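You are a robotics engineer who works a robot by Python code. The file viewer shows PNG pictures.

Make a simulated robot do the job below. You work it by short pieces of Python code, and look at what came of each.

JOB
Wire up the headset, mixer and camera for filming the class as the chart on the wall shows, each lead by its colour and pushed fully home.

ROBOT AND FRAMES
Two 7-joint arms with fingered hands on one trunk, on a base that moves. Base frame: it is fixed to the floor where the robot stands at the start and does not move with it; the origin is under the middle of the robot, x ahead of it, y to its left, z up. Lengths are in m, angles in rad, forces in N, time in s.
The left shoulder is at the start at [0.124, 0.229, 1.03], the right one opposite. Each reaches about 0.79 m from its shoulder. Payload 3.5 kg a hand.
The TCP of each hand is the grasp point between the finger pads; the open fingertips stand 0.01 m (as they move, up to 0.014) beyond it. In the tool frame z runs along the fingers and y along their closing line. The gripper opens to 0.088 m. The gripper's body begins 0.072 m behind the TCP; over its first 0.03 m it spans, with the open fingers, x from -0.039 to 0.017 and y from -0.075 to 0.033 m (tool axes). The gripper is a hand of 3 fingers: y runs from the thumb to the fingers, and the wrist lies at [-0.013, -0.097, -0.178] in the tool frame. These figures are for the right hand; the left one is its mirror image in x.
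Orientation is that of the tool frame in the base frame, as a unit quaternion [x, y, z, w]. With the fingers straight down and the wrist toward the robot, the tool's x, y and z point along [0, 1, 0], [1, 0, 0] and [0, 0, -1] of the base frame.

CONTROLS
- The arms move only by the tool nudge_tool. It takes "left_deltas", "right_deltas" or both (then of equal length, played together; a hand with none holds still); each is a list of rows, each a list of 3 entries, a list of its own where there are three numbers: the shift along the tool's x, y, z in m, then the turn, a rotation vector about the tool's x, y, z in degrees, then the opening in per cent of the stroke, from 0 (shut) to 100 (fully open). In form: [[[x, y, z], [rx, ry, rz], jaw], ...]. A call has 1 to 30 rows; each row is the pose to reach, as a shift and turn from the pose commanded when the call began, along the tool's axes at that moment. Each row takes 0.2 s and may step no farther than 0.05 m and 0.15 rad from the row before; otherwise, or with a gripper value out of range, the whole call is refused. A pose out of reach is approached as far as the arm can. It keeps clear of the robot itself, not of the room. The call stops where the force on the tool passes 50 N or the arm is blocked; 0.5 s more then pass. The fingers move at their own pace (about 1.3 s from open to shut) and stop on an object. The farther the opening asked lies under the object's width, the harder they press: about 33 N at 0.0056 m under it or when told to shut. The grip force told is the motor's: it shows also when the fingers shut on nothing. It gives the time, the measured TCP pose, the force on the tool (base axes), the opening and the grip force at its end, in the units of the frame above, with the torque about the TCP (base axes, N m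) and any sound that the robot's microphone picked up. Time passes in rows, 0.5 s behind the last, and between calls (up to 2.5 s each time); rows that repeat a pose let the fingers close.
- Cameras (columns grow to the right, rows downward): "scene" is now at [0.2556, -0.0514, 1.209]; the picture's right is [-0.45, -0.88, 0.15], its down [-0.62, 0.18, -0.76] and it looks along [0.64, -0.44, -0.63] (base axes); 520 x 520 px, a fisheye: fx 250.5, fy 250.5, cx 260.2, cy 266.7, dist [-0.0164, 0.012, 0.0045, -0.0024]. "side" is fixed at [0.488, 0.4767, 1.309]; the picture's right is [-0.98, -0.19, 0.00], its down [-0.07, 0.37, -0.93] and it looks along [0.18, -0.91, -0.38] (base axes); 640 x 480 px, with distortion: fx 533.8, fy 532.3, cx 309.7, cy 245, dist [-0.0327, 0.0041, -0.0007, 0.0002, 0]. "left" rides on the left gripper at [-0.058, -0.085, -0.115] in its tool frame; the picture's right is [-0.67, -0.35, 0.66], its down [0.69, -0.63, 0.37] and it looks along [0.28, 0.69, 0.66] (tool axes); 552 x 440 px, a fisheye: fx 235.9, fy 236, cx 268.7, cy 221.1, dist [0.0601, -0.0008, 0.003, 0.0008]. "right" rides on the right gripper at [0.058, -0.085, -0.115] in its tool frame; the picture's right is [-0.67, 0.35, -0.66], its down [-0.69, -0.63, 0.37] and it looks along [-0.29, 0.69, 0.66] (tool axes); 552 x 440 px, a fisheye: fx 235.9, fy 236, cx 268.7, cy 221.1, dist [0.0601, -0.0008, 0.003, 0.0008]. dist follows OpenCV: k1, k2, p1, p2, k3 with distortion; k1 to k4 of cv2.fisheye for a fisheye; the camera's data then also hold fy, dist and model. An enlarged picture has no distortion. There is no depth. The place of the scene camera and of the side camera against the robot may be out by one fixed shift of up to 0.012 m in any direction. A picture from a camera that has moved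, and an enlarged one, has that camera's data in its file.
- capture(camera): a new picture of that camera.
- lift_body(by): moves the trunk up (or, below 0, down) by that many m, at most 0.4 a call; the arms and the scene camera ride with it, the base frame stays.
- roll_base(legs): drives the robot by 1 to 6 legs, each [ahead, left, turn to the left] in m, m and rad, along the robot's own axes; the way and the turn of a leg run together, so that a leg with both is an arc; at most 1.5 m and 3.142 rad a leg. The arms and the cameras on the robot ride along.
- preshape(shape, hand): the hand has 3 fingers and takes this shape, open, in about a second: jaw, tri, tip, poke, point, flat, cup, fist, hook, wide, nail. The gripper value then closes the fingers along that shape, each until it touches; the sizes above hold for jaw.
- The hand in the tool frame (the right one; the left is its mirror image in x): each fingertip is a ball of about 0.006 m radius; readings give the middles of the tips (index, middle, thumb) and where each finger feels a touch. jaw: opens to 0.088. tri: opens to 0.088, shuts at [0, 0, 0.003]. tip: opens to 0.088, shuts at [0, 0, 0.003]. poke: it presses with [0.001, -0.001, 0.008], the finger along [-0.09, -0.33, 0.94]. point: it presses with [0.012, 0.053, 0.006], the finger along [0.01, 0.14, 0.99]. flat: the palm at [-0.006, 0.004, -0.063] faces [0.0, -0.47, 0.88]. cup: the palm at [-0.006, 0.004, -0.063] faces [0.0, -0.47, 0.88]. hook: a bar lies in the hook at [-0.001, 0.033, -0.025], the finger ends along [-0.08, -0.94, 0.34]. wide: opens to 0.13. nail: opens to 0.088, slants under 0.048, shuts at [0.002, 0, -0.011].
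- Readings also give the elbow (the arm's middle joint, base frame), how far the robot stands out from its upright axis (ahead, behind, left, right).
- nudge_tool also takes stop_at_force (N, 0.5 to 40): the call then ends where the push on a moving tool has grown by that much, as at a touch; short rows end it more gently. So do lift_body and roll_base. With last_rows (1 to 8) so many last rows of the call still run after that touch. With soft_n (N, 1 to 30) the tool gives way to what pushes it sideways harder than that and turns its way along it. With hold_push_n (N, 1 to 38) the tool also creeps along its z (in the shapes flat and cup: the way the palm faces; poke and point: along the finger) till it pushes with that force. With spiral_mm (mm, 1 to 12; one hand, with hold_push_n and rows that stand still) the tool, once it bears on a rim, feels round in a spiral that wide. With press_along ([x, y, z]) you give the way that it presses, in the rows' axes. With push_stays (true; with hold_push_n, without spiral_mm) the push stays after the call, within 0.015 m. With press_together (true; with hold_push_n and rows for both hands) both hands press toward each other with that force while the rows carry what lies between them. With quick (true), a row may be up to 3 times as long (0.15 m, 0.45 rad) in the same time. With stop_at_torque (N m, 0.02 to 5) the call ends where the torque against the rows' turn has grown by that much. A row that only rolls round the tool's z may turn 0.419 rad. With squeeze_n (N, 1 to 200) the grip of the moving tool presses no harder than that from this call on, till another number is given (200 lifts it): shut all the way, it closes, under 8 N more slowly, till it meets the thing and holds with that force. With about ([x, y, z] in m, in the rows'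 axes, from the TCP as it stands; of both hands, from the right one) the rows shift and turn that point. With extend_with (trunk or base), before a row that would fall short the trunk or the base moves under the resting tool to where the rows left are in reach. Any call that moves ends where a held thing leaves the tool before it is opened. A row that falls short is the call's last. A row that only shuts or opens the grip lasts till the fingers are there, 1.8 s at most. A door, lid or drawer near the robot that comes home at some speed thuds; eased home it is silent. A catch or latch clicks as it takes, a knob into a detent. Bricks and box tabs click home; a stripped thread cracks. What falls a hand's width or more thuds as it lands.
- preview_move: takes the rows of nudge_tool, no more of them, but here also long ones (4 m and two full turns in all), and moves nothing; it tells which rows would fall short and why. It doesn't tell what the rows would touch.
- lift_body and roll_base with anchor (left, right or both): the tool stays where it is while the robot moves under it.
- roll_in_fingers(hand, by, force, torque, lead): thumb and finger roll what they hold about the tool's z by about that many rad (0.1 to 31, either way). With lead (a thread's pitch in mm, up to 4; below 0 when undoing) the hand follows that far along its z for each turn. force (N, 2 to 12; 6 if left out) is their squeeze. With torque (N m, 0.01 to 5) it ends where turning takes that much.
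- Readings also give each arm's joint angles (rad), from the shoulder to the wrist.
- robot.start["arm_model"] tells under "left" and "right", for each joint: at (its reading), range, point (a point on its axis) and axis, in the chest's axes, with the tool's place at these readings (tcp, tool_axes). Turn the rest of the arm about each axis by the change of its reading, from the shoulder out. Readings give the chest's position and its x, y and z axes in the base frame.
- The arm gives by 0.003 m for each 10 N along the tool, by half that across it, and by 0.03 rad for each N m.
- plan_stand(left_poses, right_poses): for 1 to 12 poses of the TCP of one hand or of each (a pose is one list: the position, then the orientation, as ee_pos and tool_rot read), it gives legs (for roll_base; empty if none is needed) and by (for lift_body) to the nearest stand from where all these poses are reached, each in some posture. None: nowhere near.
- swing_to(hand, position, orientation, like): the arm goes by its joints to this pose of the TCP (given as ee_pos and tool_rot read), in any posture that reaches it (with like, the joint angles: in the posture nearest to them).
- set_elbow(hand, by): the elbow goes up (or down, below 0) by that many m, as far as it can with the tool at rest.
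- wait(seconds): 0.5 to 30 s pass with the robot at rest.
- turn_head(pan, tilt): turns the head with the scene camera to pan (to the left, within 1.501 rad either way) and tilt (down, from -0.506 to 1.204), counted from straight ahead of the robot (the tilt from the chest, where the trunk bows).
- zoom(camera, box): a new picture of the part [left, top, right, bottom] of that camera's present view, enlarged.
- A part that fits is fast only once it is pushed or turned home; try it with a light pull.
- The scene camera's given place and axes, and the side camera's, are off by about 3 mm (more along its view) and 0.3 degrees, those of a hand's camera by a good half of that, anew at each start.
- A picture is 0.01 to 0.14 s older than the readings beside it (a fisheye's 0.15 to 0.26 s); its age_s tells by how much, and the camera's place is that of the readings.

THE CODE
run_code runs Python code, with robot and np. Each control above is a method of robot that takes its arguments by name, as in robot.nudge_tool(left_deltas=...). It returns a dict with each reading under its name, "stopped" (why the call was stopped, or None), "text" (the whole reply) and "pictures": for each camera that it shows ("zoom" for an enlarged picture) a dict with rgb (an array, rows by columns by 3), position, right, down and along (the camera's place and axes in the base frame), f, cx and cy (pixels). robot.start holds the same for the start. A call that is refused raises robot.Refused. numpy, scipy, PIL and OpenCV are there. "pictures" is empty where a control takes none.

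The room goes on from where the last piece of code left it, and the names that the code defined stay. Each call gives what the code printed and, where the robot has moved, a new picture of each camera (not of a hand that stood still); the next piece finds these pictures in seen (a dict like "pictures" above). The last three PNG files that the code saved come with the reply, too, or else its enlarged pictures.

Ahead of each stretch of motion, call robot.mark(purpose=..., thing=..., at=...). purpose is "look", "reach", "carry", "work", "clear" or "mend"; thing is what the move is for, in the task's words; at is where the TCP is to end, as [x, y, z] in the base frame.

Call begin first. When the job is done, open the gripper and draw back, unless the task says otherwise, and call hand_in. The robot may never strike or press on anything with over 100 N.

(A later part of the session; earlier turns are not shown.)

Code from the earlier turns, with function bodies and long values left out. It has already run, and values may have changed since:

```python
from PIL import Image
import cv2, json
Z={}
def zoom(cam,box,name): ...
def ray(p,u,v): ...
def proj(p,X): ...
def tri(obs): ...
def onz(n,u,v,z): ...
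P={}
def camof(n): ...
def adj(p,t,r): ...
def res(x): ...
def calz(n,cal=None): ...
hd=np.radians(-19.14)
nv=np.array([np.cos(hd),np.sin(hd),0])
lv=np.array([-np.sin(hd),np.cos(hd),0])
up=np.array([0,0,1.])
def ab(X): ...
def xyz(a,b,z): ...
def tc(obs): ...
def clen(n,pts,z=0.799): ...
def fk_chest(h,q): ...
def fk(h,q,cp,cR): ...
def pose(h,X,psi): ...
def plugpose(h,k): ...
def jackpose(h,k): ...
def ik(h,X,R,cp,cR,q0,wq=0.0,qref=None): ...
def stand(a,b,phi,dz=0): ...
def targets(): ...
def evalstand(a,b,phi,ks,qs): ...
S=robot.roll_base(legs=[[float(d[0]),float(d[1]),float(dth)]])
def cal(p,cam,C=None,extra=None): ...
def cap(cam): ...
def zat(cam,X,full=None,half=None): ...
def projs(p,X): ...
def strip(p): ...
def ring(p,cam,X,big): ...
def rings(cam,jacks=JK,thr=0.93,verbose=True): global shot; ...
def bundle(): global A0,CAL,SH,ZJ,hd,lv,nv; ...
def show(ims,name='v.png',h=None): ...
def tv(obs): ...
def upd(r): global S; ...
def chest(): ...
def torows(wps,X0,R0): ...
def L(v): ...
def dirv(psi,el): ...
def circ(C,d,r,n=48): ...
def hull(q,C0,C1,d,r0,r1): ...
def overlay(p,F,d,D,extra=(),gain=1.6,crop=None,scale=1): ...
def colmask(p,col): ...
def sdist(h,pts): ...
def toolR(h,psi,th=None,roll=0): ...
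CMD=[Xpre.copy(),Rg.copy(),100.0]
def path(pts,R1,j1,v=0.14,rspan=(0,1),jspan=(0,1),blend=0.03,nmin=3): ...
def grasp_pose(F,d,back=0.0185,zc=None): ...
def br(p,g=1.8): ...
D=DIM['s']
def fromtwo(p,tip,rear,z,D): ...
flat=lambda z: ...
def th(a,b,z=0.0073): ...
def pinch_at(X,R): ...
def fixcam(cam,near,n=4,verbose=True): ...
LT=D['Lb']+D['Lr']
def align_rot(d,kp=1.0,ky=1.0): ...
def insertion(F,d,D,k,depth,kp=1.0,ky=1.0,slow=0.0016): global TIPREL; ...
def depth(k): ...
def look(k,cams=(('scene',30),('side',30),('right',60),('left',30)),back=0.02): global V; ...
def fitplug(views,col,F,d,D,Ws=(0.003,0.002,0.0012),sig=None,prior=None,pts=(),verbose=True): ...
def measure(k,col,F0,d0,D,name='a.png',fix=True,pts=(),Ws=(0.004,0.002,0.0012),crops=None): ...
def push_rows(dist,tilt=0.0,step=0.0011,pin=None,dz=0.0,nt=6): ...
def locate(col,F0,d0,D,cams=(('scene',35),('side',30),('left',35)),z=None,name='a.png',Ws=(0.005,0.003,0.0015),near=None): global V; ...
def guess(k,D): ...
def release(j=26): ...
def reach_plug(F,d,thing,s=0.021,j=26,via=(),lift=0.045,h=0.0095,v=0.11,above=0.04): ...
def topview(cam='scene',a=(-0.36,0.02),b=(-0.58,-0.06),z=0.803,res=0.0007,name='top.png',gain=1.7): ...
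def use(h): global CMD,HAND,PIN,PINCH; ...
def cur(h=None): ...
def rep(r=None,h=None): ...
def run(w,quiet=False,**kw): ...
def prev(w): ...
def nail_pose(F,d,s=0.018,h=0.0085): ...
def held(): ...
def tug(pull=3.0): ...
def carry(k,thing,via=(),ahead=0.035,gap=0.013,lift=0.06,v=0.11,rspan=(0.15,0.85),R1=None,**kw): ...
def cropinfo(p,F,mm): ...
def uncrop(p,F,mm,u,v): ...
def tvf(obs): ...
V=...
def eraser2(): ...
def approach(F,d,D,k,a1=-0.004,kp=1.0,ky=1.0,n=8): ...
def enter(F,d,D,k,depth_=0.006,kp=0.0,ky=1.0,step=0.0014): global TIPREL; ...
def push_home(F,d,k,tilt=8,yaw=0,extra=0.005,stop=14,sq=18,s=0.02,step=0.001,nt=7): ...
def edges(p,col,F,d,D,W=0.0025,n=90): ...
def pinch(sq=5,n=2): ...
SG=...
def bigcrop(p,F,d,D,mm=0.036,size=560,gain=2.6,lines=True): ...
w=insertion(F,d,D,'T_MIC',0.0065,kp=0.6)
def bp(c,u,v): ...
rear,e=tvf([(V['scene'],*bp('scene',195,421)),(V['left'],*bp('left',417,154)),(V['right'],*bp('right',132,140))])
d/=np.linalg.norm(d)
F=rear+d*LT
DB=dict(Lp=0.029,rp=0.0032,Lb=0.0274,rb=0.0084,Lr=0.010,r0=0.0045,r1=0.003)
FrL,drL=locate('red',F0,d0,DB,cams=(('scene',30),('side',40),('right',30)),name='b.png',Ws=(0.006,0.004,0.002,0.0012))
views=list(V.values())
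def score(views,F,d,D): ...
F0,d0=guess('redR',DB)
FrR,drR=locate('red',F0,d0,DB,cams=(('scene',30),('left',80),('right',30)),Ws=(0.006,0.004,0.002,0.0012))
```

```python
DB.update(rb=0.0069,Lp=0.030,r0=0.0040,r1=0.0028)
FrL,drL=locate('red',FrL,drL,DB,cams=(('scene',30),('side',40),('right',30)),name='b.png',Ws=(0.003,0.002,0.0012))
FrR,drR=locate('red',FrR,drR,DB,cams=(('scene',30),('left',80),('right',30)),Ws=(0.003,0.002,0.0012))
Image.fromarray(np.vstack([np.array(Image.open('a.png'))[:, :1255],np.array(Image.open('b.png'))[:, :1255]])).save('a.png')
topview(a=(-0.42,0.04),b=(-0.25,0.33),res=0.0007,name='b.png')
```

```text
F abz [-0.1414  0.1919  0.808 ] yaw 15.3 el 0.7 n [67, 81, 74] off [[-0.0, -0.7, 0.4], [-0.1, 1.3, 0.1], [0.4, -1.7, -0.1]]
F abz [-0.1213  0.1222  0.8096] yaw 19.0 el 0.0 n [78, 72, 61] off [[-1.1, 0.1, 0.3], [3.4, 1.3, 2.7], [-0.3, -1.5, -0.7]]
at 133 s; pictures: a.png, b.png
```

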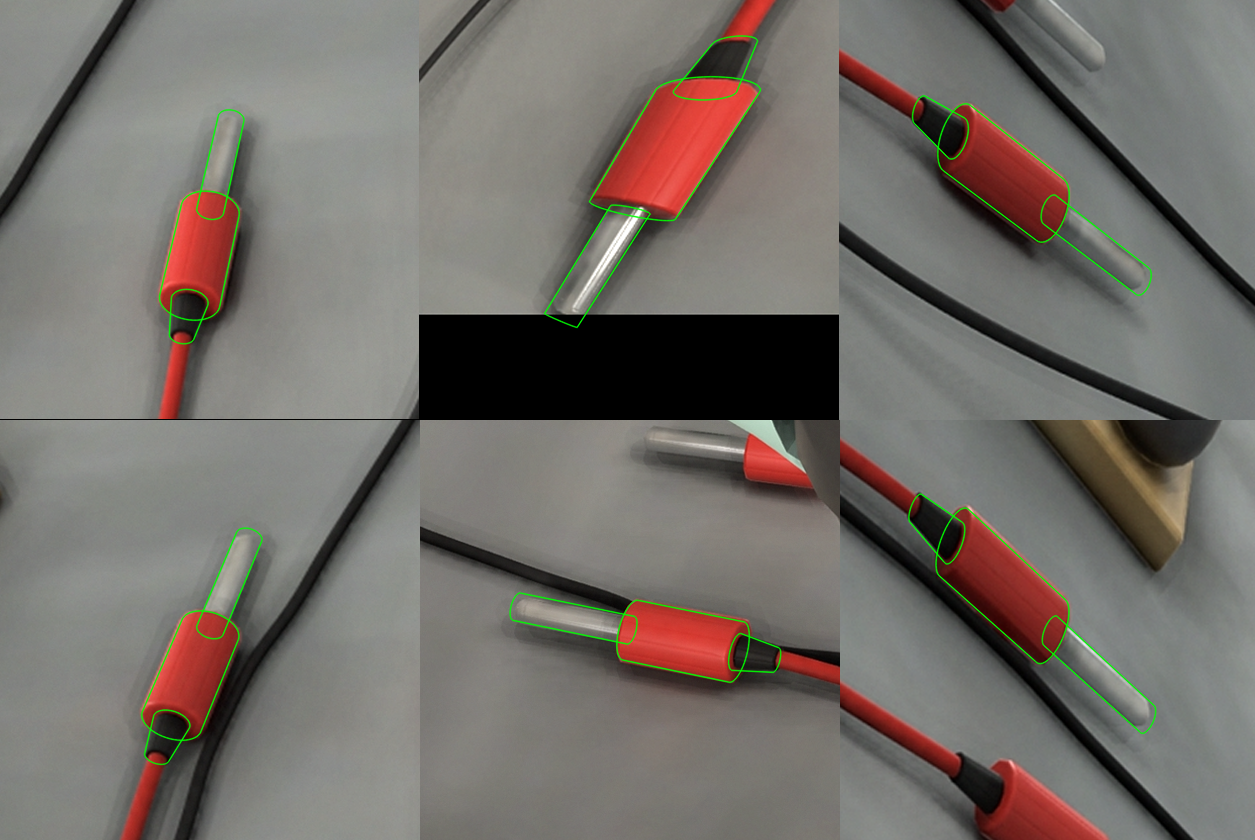

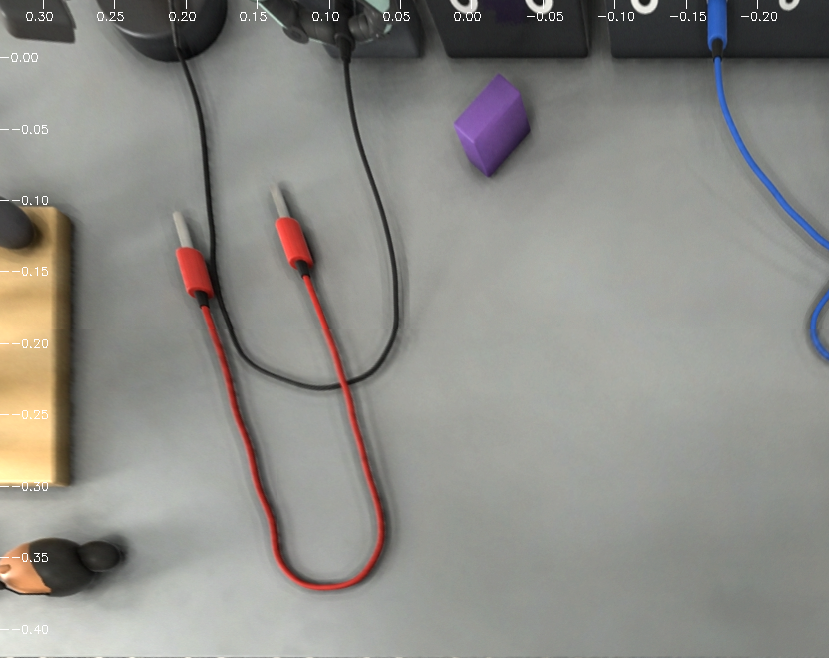

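```python
V.pop('left');FrR,drR,_,o=fitplug(list(V.values()),'red',FrR,drR,DB,Ws=(0.003,0.0015),sig={'scene':0.001,'right':0.001},prior=flat(0.8068))
robot.mark(purpose='clear',thing='black lead',at=L(CMD[0]-nv*0.007))
X0,R0,j0=CMD
r=run([(X0-nv*0.004,R0,j0),(X0-nv*0.007,R0,j0),(X0-nv*0.007,R0,26)])
if not r['stopped'] and S['left_finger_gap']>0.017:
    r=reach_plug(FrR,drR,'red lead',j=28,v=0.08,above=0.05,s=0.020,lift=0.045,h=0.0085)
    V={c:zat(c,FrR-drR*0.015,half=h) for c,h in(('scene',30),('right',25),('left',50))}
    show([overlay(V[c],FrR,drR,DB) for c in('left','scene','right')],'b.png')
    look('T_MIC',back=0.018,cams=(('scene',25),('side',25),('right',25)))
    for p in V.values(): p['fix'],n=fixcam(p['cam'],P['T_MIC'],verbose=False)
    show([bigcrop(V[c],P['T_MIC']-nv*0.0005,nv,D,size=480) for c in V],'a.png')
```

```text
F abz [-0.1223  0.1212  0.8072] yaw 19.0 el 0.0 n [80, 62] off [[-0.6, 0.6, 3.2], [0.6, -0.6, 1.7]]
left t 135.0 stopped None | abz [-0.0158  0.0649  0.8312] F(a,b,z) [-0.  -0.2  0.4] gap 0.0229 grip 0.0
  q [1.424, 1.199, -0.941, 1.367, 2.37, -1.326, -0.911] elbow [-0.32  0.26  0.99] tips [[-0.0025, 0.0177, -0.0098], [0.0077, -0.0026, -0.0404], [-0.0026, -0.0192, -0.0107]]
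  meas-cmd mm [ 1.2  0.7 -0.7] deg [-0.12 -0.05 -0.07]
preview: every row is in reach
left t 138.4 stopped None | abz [-0.1383  0.1152  0.7963] F(a,b,z) [0.  0.2 1.5] gap 0.023 grip 0.0
  q [1.169, 1.642, -0.986, 1.904, 2.281, -0.915, -0.675] elbow [-0.44  0.33  1.03] tips [[-0.0025, 0.0177, -0.0098], [0.0069, -0.003, -0.0399], [-0.0026, -0.0192, -0.0107]]
  > left_touch: [[-0.0051, 0.0139, -0.0039], -, -]
  meas-cmd mm [-0.2 -0.2 -0.5] deg [-0.08 -0.32 -0.08]
at 138 s; pictures: scene, left, side, b.png, a.png
```

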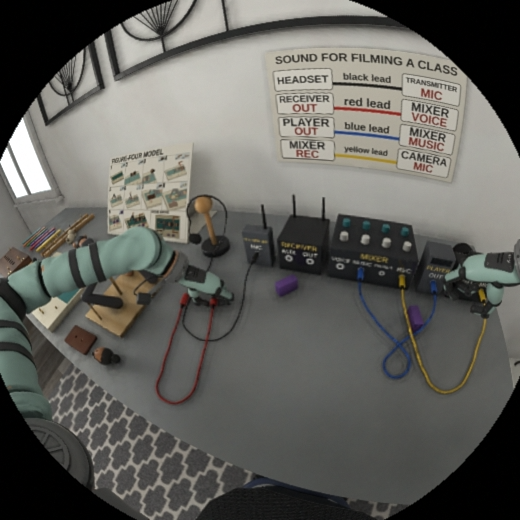

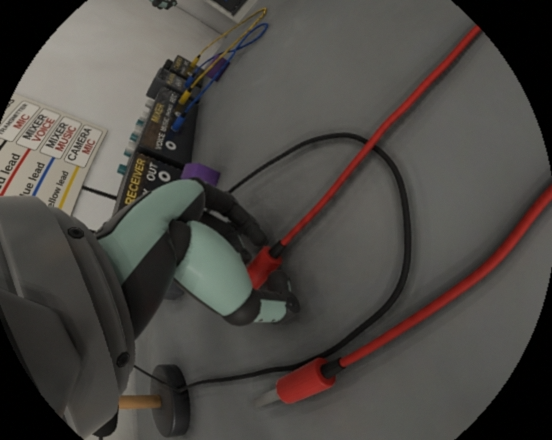

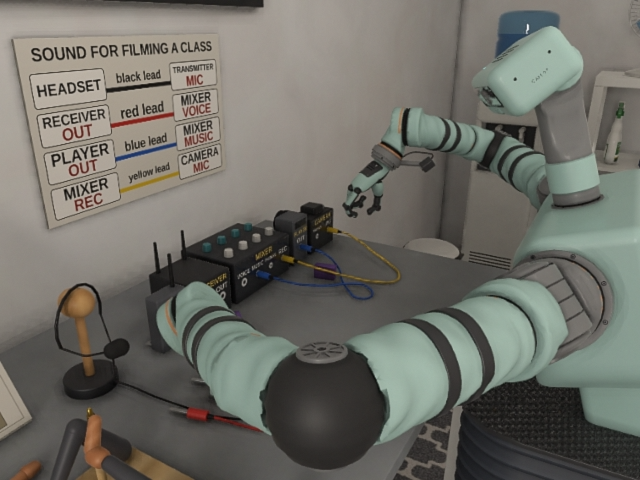

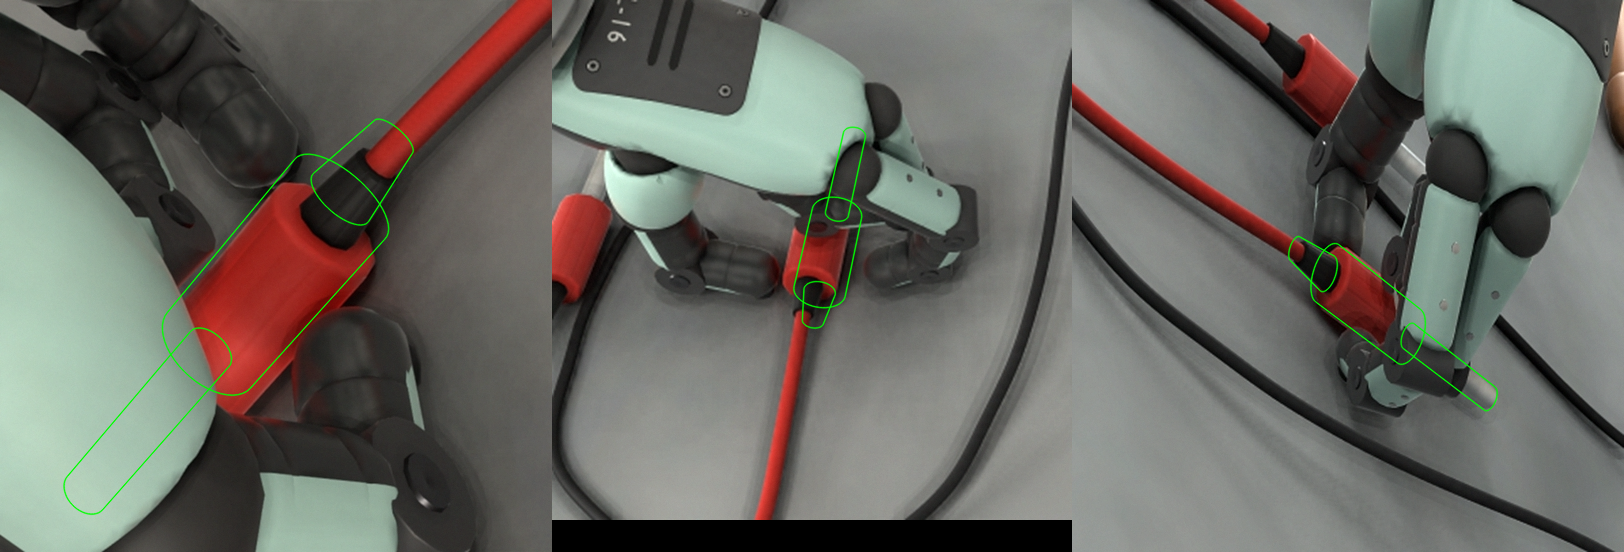

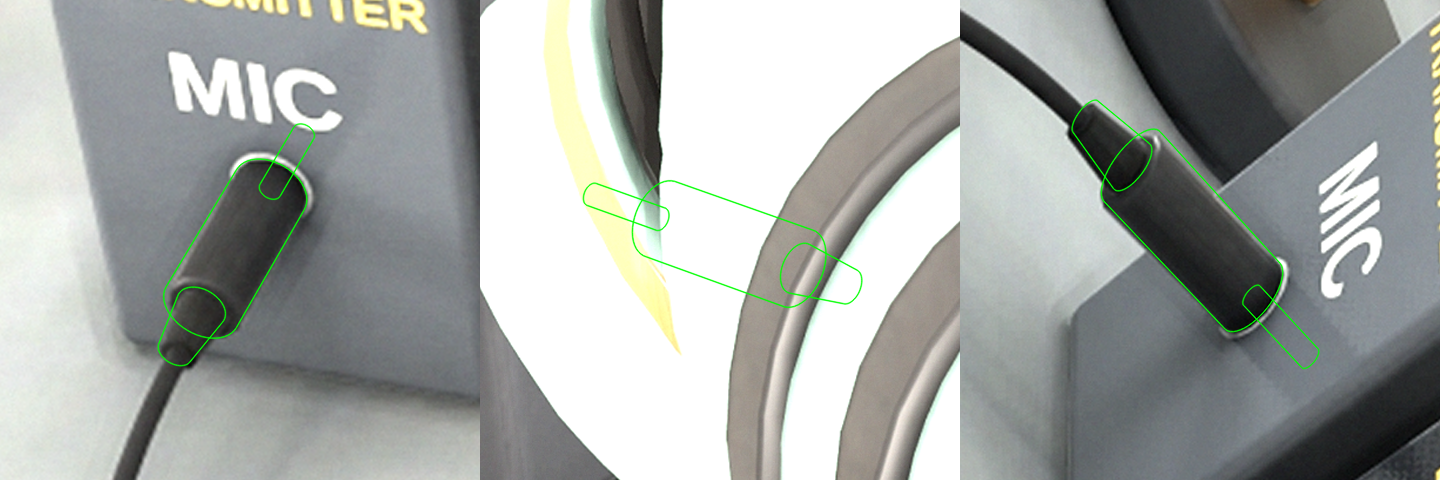

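```python
V={c:zat(c,FrR-drR*0.015,half=h) for c,h in(('scene',30),('left',50))}
FrR,drR,_,o=fitplug(list(V.values()),'red',FrR+drR*0.003+lv*0.001,drR,DB,Ws=(0.003,0.0015,0.001),sig={'scene':0.002,'left':0.0005},prior=flat(0.8068))
Xg,Rg=nail_pose(FrR,drR,s=0.020)
sh=Xg-CMD[0];sh[2]=0;print('shift',sh@nv*1e3,sh@lv*1e3)
if np.linalg.norm(sh)<0.006:
    X0,R0,j0=CMD
    robot.mark(purpose='reach',thing='red lead',at=L(X0+sh))
    r=run([(X0+sh*0.6+up*0.0007,R0,j0),(X0+sh,R0,j0),(X0+sh,R0,j0),(X0+sh,R0,0),(X0+sh,R0,0)],hold_push_n=3,squeeze_n=6)
    if not r['stopped'] and held():
        r=carry('VOICE','red lead',via=[xyz(-0.165,0.0,0.865),xyz(-0.15,-0.105,0.86)],ahead=0.050,gap=0.013,lift=0.06,v=0.10,R1=toolR('left',hd,roll=np.radians(-12)))
        held()
        look('VOICE',back=0.045,cams=(('scene',35),('side',35),('left',60),('right',30)))
        X,R=cur()
        F,d=measure('VOICE','red',X+R@np.array([0.0175,-0.002,-0.009]),nv,DB,Ws=(0.005,0.003,0.002,0.0012))
```

```text
F abz [-0.1206  0.1248  0.8072] yaw 21.0 el -0.2 n [27, 43] off [[-0.9, 0.6, 0.0], [0.1, -0.0, 1.1]]
shift 1.8907253266511317 3.033437528885629
left t 139.9 stopped None | abz [-0.1359  0.119   0.7965] F(a,b,z) [ 0.3 -0.8  2.1] gap 0.013 grip 5.9
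  q [1.164, 1.641, -0.983, 1.89, 2.293, -0.922, -0.691] elbow [-0.44  0.33  1.03] tips [[-0.0026, 0.0112, -0.0113], [0.0069, -0.003, -0.0399], [-0.0021, -0.0137, -0.0108]]
  > left_mean force: [-0.08, -1.27, 2.98]
  > left_touch: [[-0.003, 0.0068, -0.0067], -, [-0.0041, -0.0105, -0.0086]]
  > right_mean force: [-0.09, 0.3, 0.03]
  meas-cmd mm [0. 0. 0.] deg [0. 0. 0.]
tip separation 24.9
preview: every row is in reach
left t 144.2 stopped None | abz [-0.0587 -0.1279  0.8307] F(a,b,z) [ 0.2 -0.2 -0.2] gap 0.0094 grip 2.9
  q [1.484, 0.939, -0.981, 1.545, 2.21, -1.103, -0.574] elbow [-0.28  0.2   0.96] tips [[-0.0022, 0.0094, -0.01], [0.0066, -0.0038, -0.0452], [-0.0021, -0.0137, -0.0108]]
  > left_touch: [[-0.0021, 0.0062, -0.0113], -, [-0.0018, -0.0088, -0.0126]]
  meas-cmd mm [ 0.3  0.5 -1.5] deg [0.2  0.21 0.15]
tip separation 23.1
F abz [-0.044  -0.1246  0.8427] yaw -1.0 el 2.9 n [42, 22, 49, 37] off [[-0.0, -0.1, 0.1], [0.0, 0.1, -0.2], [-0.5, 1.6, 0.9], [0.2, -0.6, -0.2]]
tip rel jack mm [-14.1  -0.7   4.6] gap to face 44.0 | in tool F [ 0.0164 -0.0016 -0.0089] d [0.995 0.027 0.094]
at 144 s; pictures: scene, left, side, a.png
```

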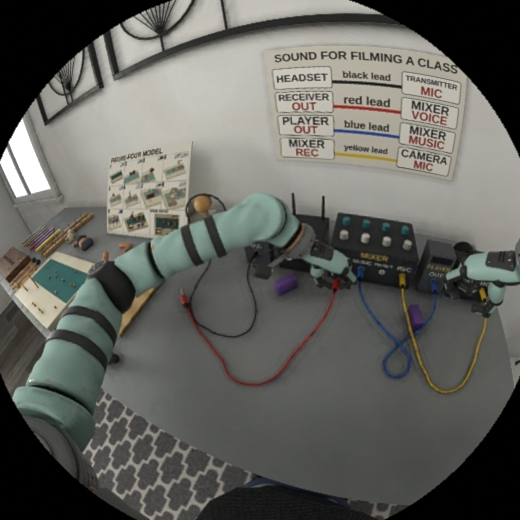

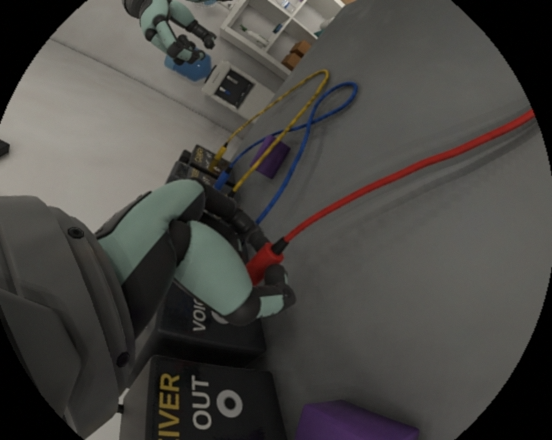

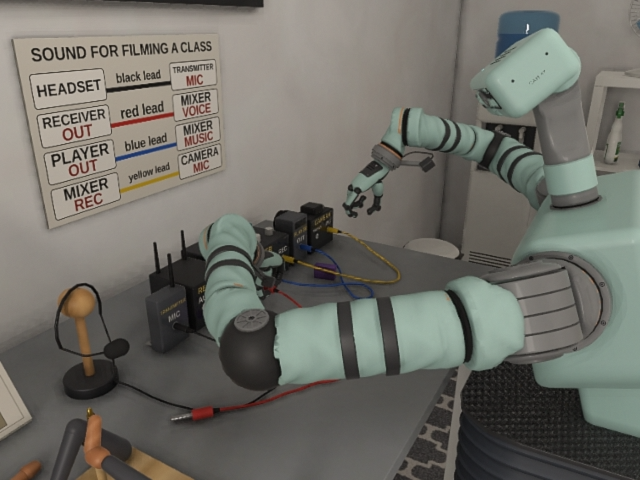

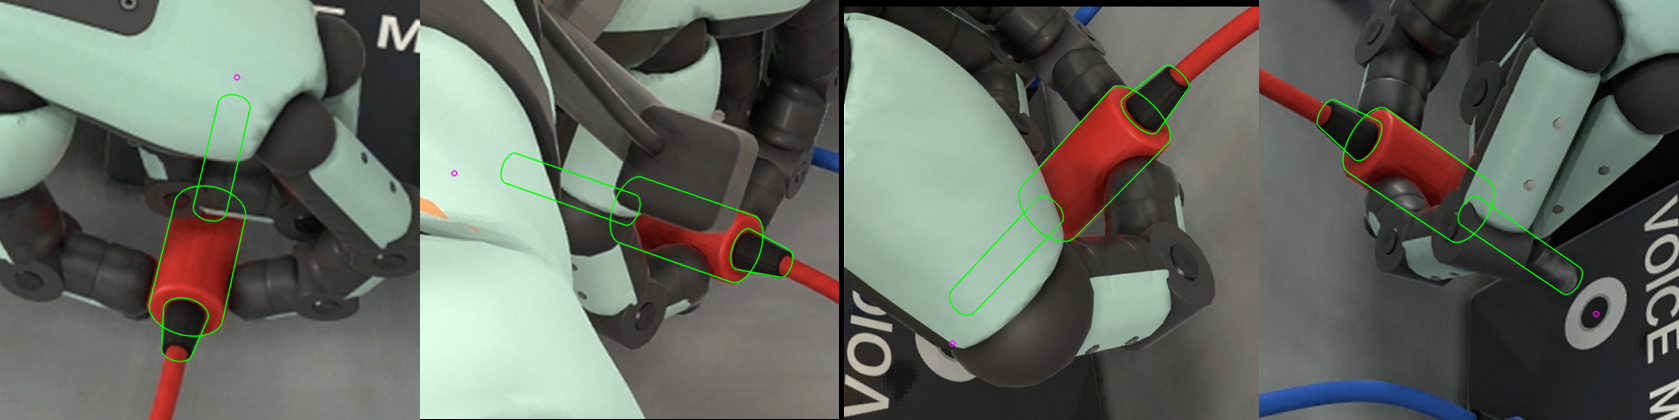

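```python
w=insertion(F,d,DB,'VOICE',0.018,kp=1.0,slow=0.0017)
robot.mark(purpose='work',thing='red lead into mixer VOICE',at=L(w[-1][0]+nv*0.012))
if prev(w):
    r=run(w,stop_at_force=4,squeeze_n=9)
    print('tip (if no slip)',depth('VOICE'))
    look('VOICE',back=0.035,cams=(('scene',35),('side',35),('left',60),('right',30)))
    F,d=measure('VOICE','red',CMD[0]+CMD[1]@TIPREL-nv*0.031,nv,DB)
```

```text
preview: every row is in reach
left t 147.6 stopped stopped in row 15 (left hand): the force on the tool changed by as much as was asked; the commanded pose now lies on the row's line, as far along as the tool got | abz [-0.0329 -0.1274  0.8279] F(a,b,z) [ 0.5  0.3 -0.1] gap 0.0095 grip 7.6
  q [1.517, 0.86, -0.995, 1.36, 2.285, -1.173, -0.62] elbow [-0.27  0.18  0.97] tips [[-0.002, 0.0082, -0.0112], [0.0068, -0.0022, -0.0487], [-0.0022, -0.0135, -0.0116]]
  > left_touch: [[-0.0028, 0.0063, -0.0114], -, [-0.0021, -0.0082, -0.0122]]
  meas-cmd mm [ 0.   1.1 -2. ] deg [ 0.34  0.39 -0.09]
tip (if no slip) [12.5386  0.      0.    ]
F abz [-0.018  -0.1241  0.8405] yaw 1.4 el 1.7 n [41, 27, 48, 41] off [[-0.2, -0.4, -0.0], [0.1, 0.2, -0.1], [-0.0, 2.1, 0.9], [0.1, -0.4, 0.1]]
tip rel jack mm [12.   1.   1.9] gap to face 18.0 | in tool F [ 0.016  -0.0017 -0.0099] d [0.998 0.01  0.059]
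at 148 s; pictures: scene, left, side, a.png
```

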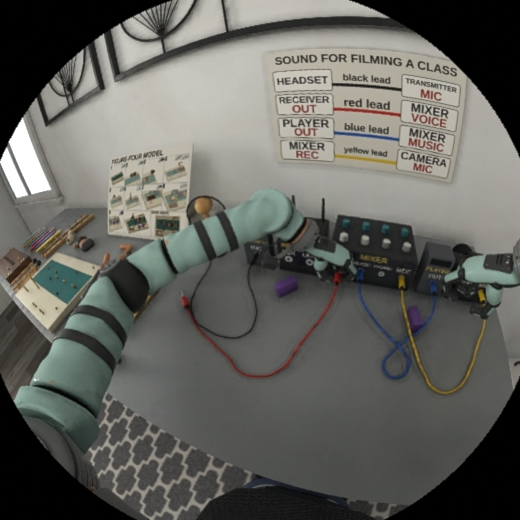

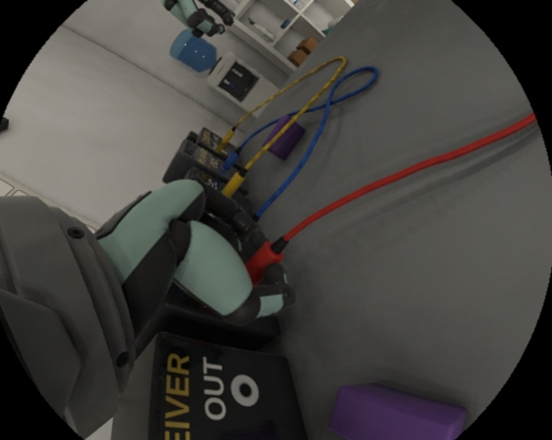

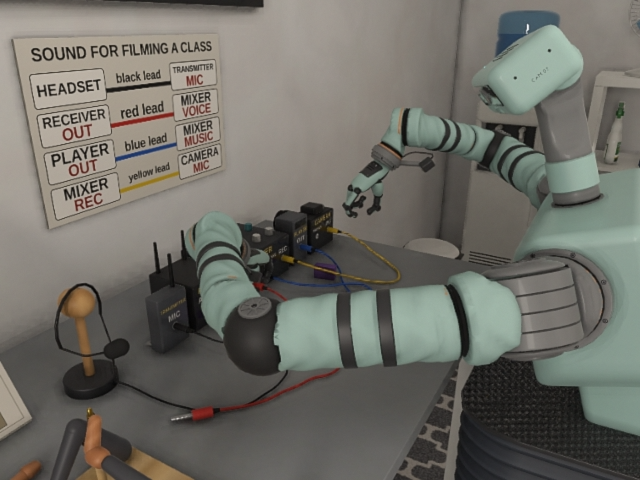

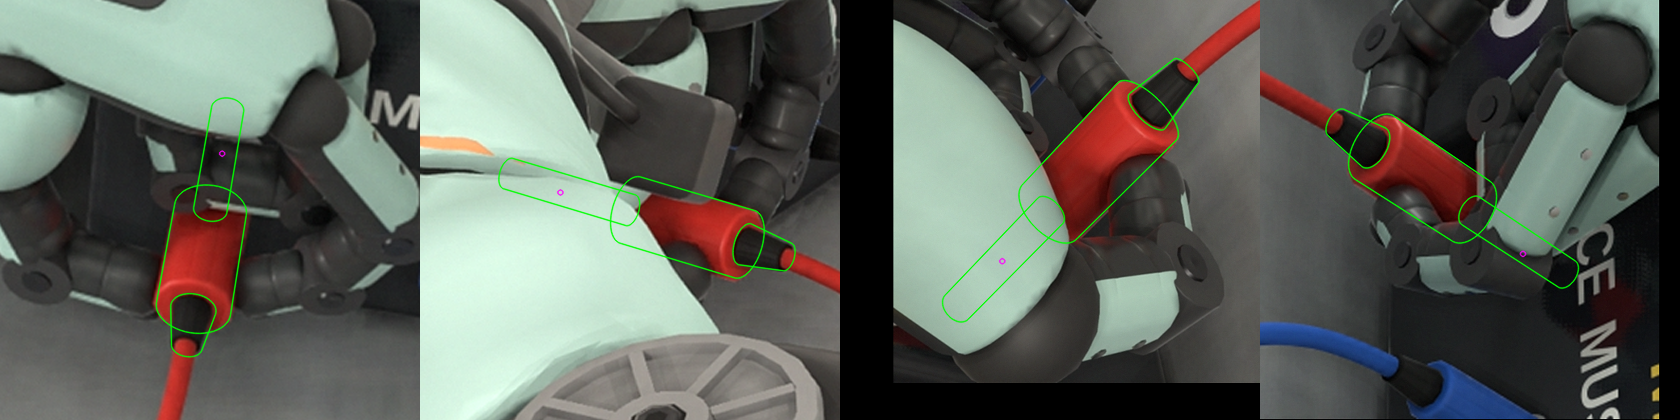

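```python
r=push_home(P['VOICE']-nv*0.018,nv,'VOICE',tilt=12,stop=20,s=0.019,extra=0.0075,step=0.0013,sq=20)
look('VOICE',back=0.02,cams=(('scene',35),('side',35),('left',60),('right',30)))
SG={'left':0.002,'scene':0.0003,'side':0.0003,'right':0.0005}
F,d=measure('VOICE','red',P['VOICE']-nv*0.002,nv,DB,Ws=(0.005,0.003,0.0012))
```

```text
preview: every row is in reach
left t 152.1 stopped None | abz [-0.0114 -0.1284  0.8291] F(a,b,z) [-18.8   0.7  -3.5] gap 0.0094 grip 20.1
  q [1.475, 0.855, -0.949, 1.393, 2.115, -1.045, -0.742] elbow [-0.27  0.18  0.95] tips [[-0.0028, 0.0083, -0.0122], [0.0068, -0.0022, -0.0487], [-0.0038, -0.0121, -0.0124]]
  > left_touch: [[-0.0037, 0.005, -0.0122], -, [-0.0038, -0.0086, -0.0137]]
  > heard: snap
  meas-cmd mm [-5.5  0.1 -1.7] deg [0.23 0.04 0.25]
F abz [-0.0027 -0.1243  0.8417] yaw 1.4 el 0.6 n [52, 0, 45, 36] off [[-0.0, 0.2, 0.1], [-0.0, -0.0, 0.0], [-0.7, 5.2, 1.1], [0.2, -0.9, -0.4]]
tip rel jack mm [27.3  0.8  2.4] gap to face 2.7 | in tool F [ 0.0064 -0.0019 -0.0101] d [ 0.959 -0.038  0.28 ]
at 152 s; pictures: scene, left, side, a.png
```

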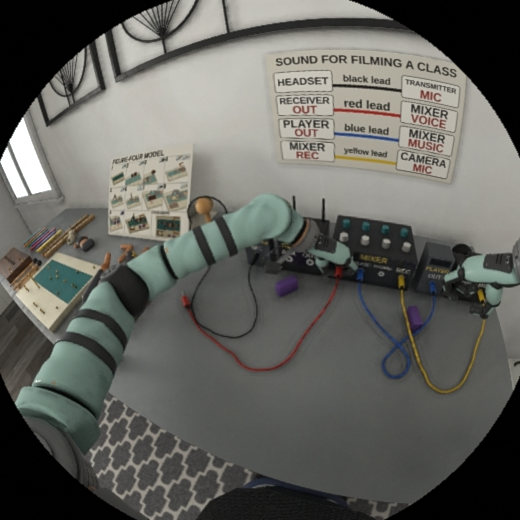

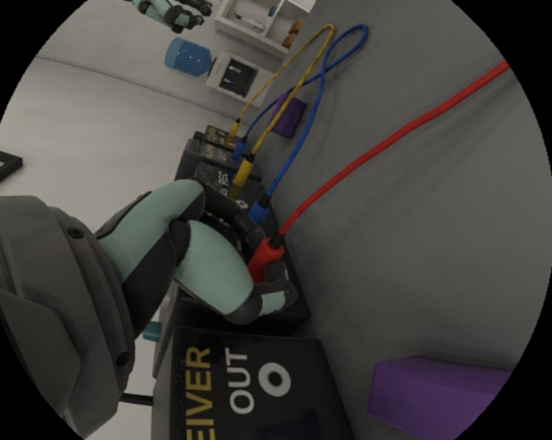

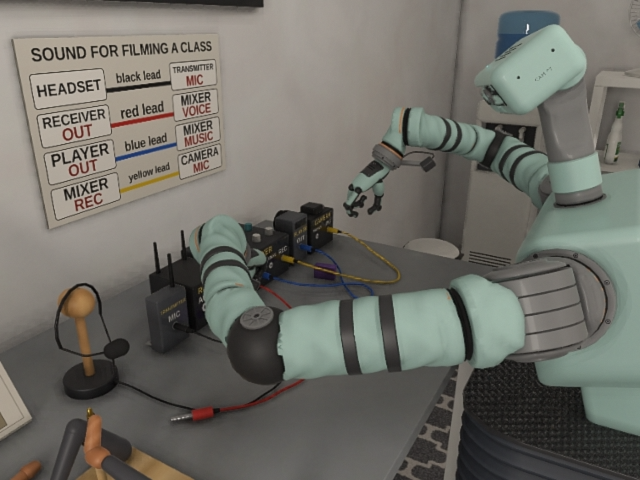

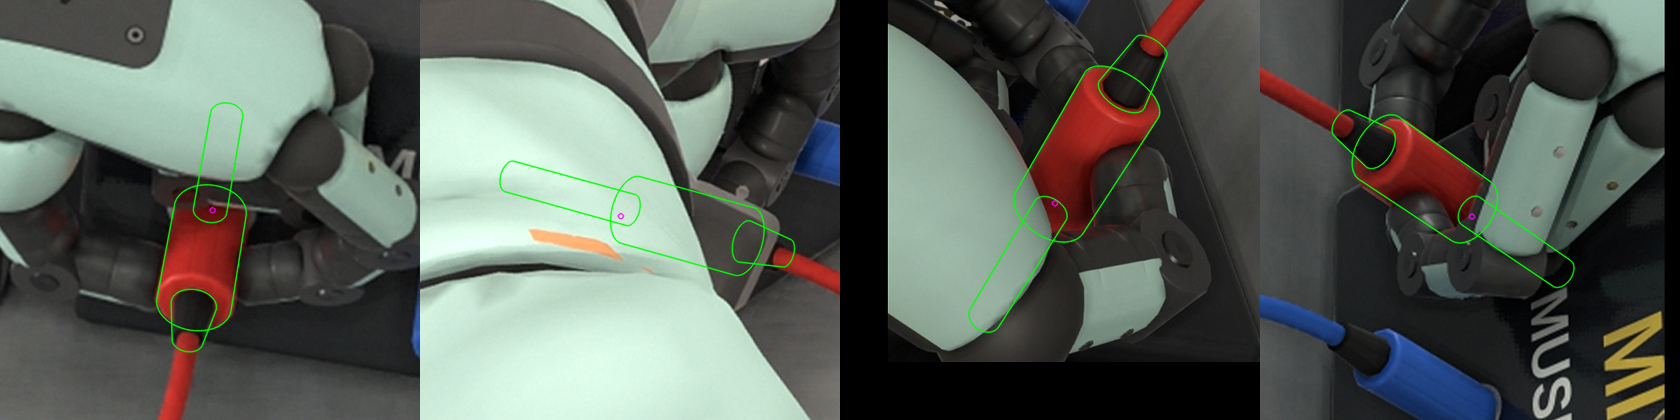

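```python
def onaxis(k): return lambda F,d:[((F-P[k])@lv)/0.0002,(F[2]-P[k][2])/0.0002,(d@lv)/0.015,d[2]/0.015]
for rb in(0.0069,0.0072,0.0075):
    for vs in(['scene'],['right'],['scene','right']):
        F_,d_,_,o=fitplug([V[c] for c in vs],'red',P['VOICE']-nv*0.0008,nv,dict(DB,rb=rb),Ws=(0.002,0.0012),sig=SG,prior=onaxis('VOICE'),verbose=False)
        print(rb,vs,'gap',round(-(F_-P['VOICE'])@nv*1e3,2),round(score([V[c] for c in vs],F_,d_,dict(DB,rb=rb)),3))
show([bigcrop(V[c],P['VOICE']-nv*0.0005,nv,DB,gain=1.8) for c in('scene','right')],'a.png')
```

```text
0.0069 ['scene'] gap 1.17 0.4
0.0069 ['right'] gap 0.56 0.423
0.0069 ['scene', 'right'] gap 0.69 0.443
0.0072 ['scene'] gap 0.61 0.342
0.0072 ['right'] gap 0.04 0.241
0.0072 ['scene', 'right'] gap 0.34 0.309
0.0075 ['scene'] gap -0.17 0.246
0.0075 ['right'] gap -0.65 0.167
0.0075 ['scene', 'right'] gap -0.18 0.212
at 152 s; pictures: a.png
```

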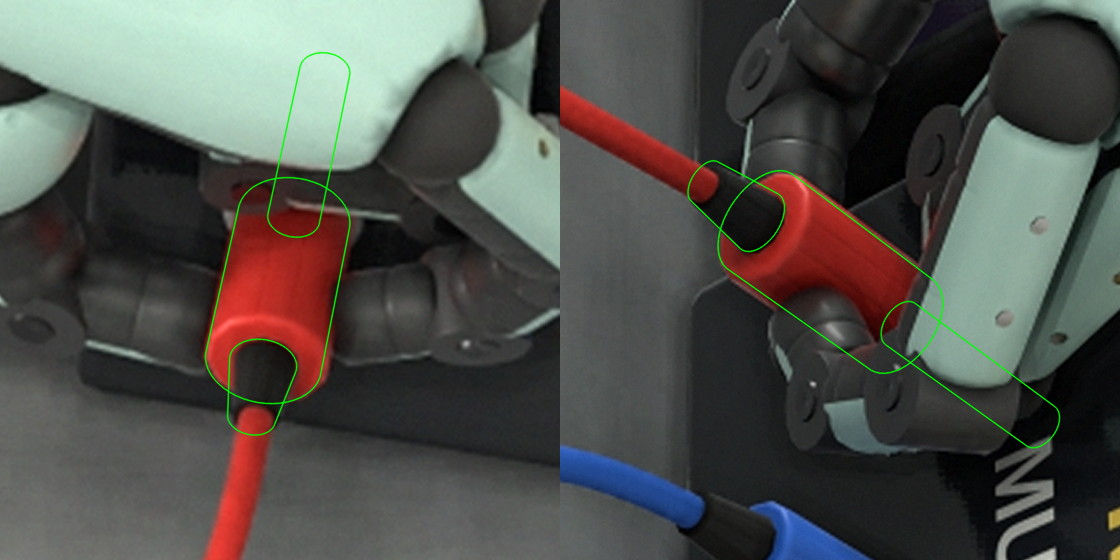

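```python
DB.update(rb=0.0074,Lb=0.027)
t=topview(a=(-0.36,0.02),b=(-0.16,0.33),res=0.0007,name=None)
FrL,drL=locate('red',xyz(-0.143,0.197,0.8074),dirv(hd+np.radians(58),0),DB,cams=(('scene',25),('side',40),('right',25)),Ws=(0.008,0.005,0.003,0.0015))
show([t],'b.png')
E={c:zat(c,xyz(-0.057,-0.02,0.82),half=h) for c,h in(('scene',25),('right',25))}
E['side']=Z['d1'];E['side']['cam']='side'
show([br(E[c]) for c in('scene','right','side')],'c.png')
```

```text
F abz [-0.1495  0.1946  0.8073] yaw 49.4 el 0.8 n [79, 90, 62] off [[0.4, 0.1, -0.1], [-0.4, -0.1, 0.3], [0.0, -0.1, -0.4]]
at 152 s; pictures: a.png, b.png, c.png
```

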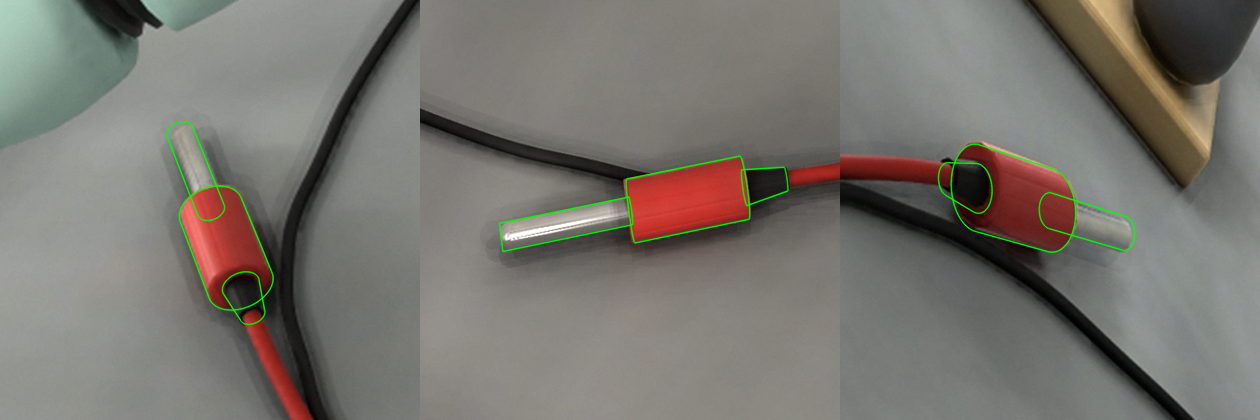

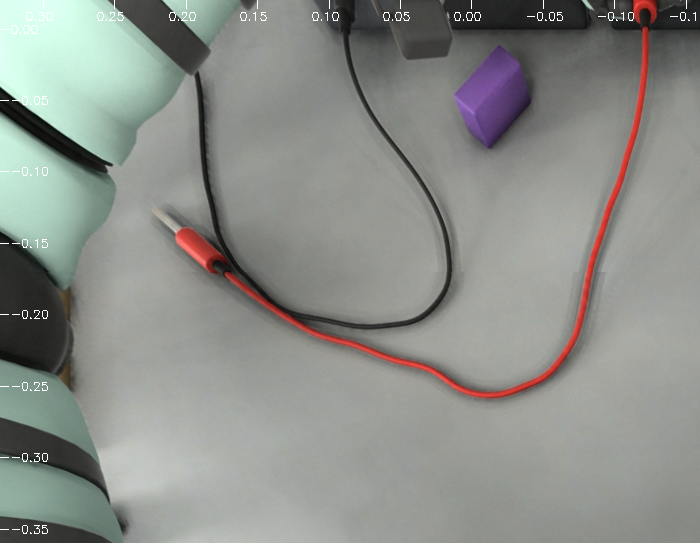

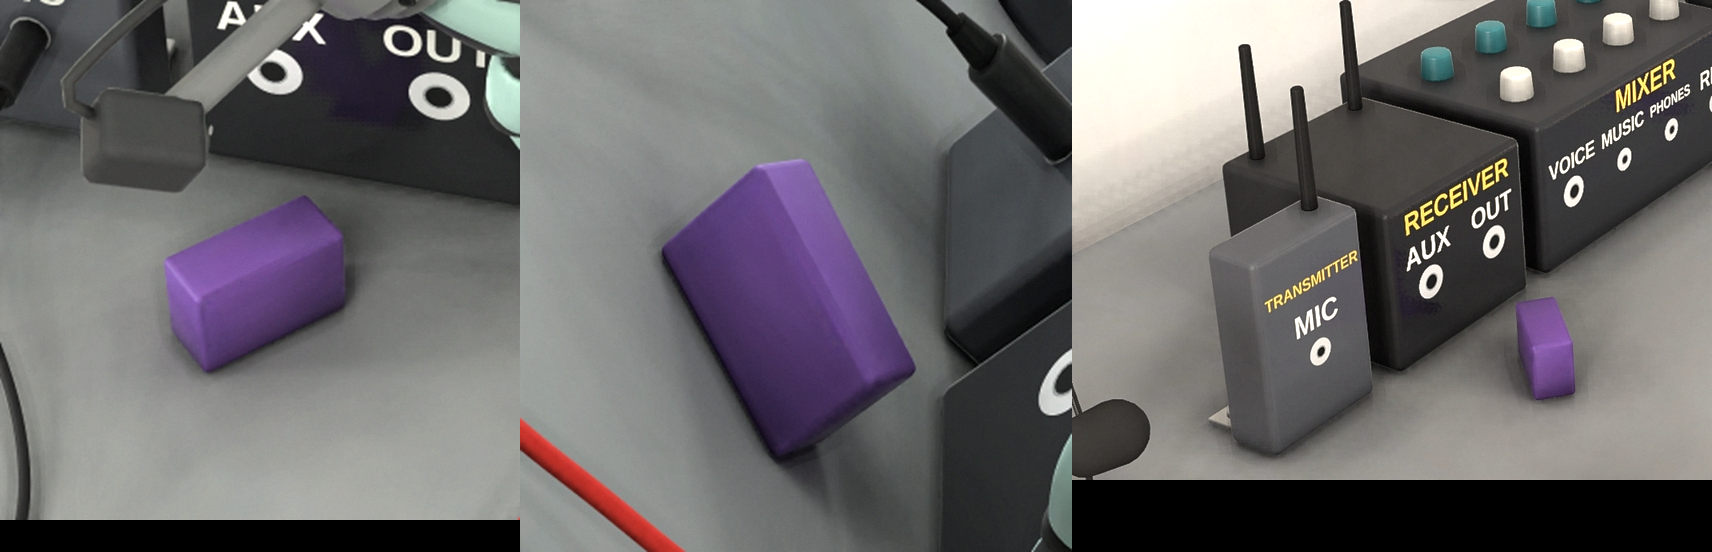

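```python
for p in (E['scene'],E['right']): p['fix'],n=fixcam(p['cam'],P['R_OUT'],verbose=False)
for nm,(a,b,c) in {'A':((165,265),(286,160),(462,347)),'B':((202,297),(239,166),(500,341)),'C':((344,232),(346,380),(481,298)),'D':((304,196),(395,369),(445,302))}.items():
    X_,e=tvf([(E['scene'],*a),(E['right'],*b),(E['side'],*c)]);print(nm,ab(X_),e)
def plugview(p,F,d,z=0.802,res=0.00015):
    q=cal(p,p['cam'],extra=p.get('fix'));l=np.cross(up,d)
    ss=np.arange(0.035,-0.055,-res);tt=np.arange(0.045,-0.045,-res)
    G=np.r_[F[:2],z]+ss[:,None,None]*d+tt[None,:,None]*l
    uv=projs(q,G).astype(np.float32);im=cv2.remap(br(p),uv[...,0],uv[...,1],cv2.INTER_CUBIC)
    for t in np.arange(-0.04,0.041,0.01):
        j=int((0.045-t)/res);cv2.line(im,(j,0),(j,len(ss)),(0,255,0) if abs(t)<1e-6 else (255,255,255),1)
    for s in np.arange(-0.05,0.031,0.01):
        i=int((0.035-s)/res);cv2.line(im,(0,i),(len(tt),i),(0,255,0) if abs(s)<1e-6 else (255,255,255),1)
    return im
dl=drL*[1,1,0];dl/=np.linalg.norm(dl)
show([plugview(V[c],FrL,dl) for c in('scene','right')],'a.png')
```

```text
A [-0.0705  0.0004  0.8288] [0.9, 0.6, 0.3]
B [-0.0818 -0.0132  0.8294] [0.7, 0.1, 0.6]
C [-0.0489 -0.0423  0.8286] [1.0, 0.9, 0.2]
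D [-0.0369 -0.0288  0.829 ] [0.4, 0.3, 0.2]
at 152 s; pictures: a.png
```

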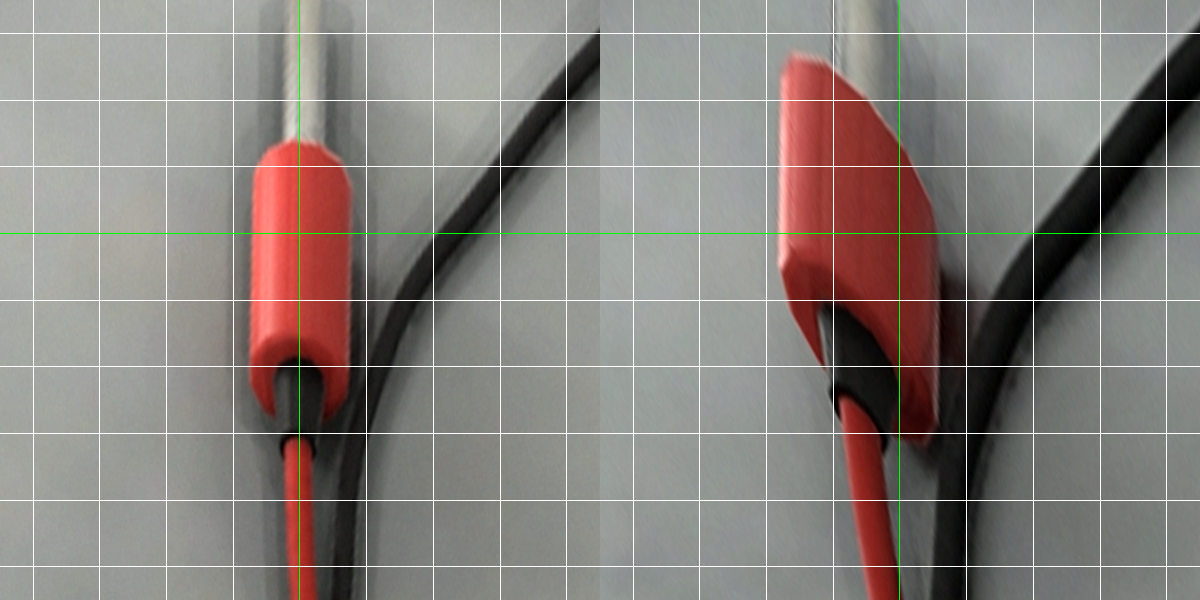

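```python
robot.mark(purpose='clear',thing='red lead',at=L(CMD[0]-nv*0.009))
X0,R0,j0=CMD
r=run([(X0-nv*0.005,R0,j0),(X0-nv*0.009,R0,j0),(X0-nv*0.009,R0,28)])
if not r['stopped'] and S['left_finger_gap']>0.019:
    ll=np.cross(up,dl)
    Xg,Rg=nail_pose(FrL,dl,s=0.019,h=0.0128);Xg=Xg+ll*0.001
    Xe=Xg+ll*0.016-up*0.0035
    w=path([CMD[0]+up*0.05-nv*0.02,xyz(-0.13,0.03,0.875),Xg+up*0.05,Xg+up*0.004],Rg,30,v=0.13,blend=0.03,rspan=(0.15,0.85),jspan=(0.2,0.7))
    w+=[(Xg+up*0.001,Rg,30),(Xg+ll*0.002,Rg,30),(Xg+ll*0.007,Rg,30),(Xg+ll*0.012,Rg,30),(Xg+ll*0.017,Rg,30),(Xg+ll*0.019,Rg,30),(Xg+ll*0.0175-up*0.002,Rg,30),(Xe,Rg,30)]
    print(len(w))
    robot.mark(purpose='reach',thing='red lead',at=L(Xe))
    if len(w)<=30 and prev(w):
        r=run(w)
        V={c:zat(c,FrL-dl*0.015+ll*0.012,half=h) for c,h in(('scene',30),('right',25),('left',55))}
        show([overlay(V[c],FrL+ll*0.014,dl,DB) for c in('left','scene','right')],'b.png')
```

```text
left t 154.0 stopped None | abz [-0.0146 -0.1282  0.8282] F(a,b,z) [-0.1 -0.3  0.7] gap 0.0242 grip 0.1
  q [1.471, 0.874, -0.951, 1.429, 2.103, -1.037, -0.717] elbow [-0.28  0.19  0.96] tips [[-0.0027, 0.0179, -0.0099], [0.0083, -0.0024, -0.0405], [-0.0022, -0.0186, -0.0115]]
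  meas-cmd mm [ 0.2  0.3 -2.6] deg [ 0.36 -0.08  0.01]
26
preview: every row is in reach
left t 159.7 stopped None | abz [-0.1736  0.1945  0.7956] F(a,b,z) [0.9 0.5 1.1] gap 0.0257 grip 0.1
  q [1.068, 1.951, -1.087, 2.087, 1.946, -0.522, -0.237] elbow [-0.51  0.34  1.09] tips [[-0.0025, 0.0191, -0.0102], [0.0083, -0.0024, -0.0405], [-0.0023, -0.0201, -0.0106]]
  > left_touch: [[-0.0048, 0.0157, -0.0034], -, -]
  meas-cmd mm [-1.1  1.1 -2. ] deg [-0.06  0.17  0.03]
at 160 s; pictures: scene, left, side, b.png
```

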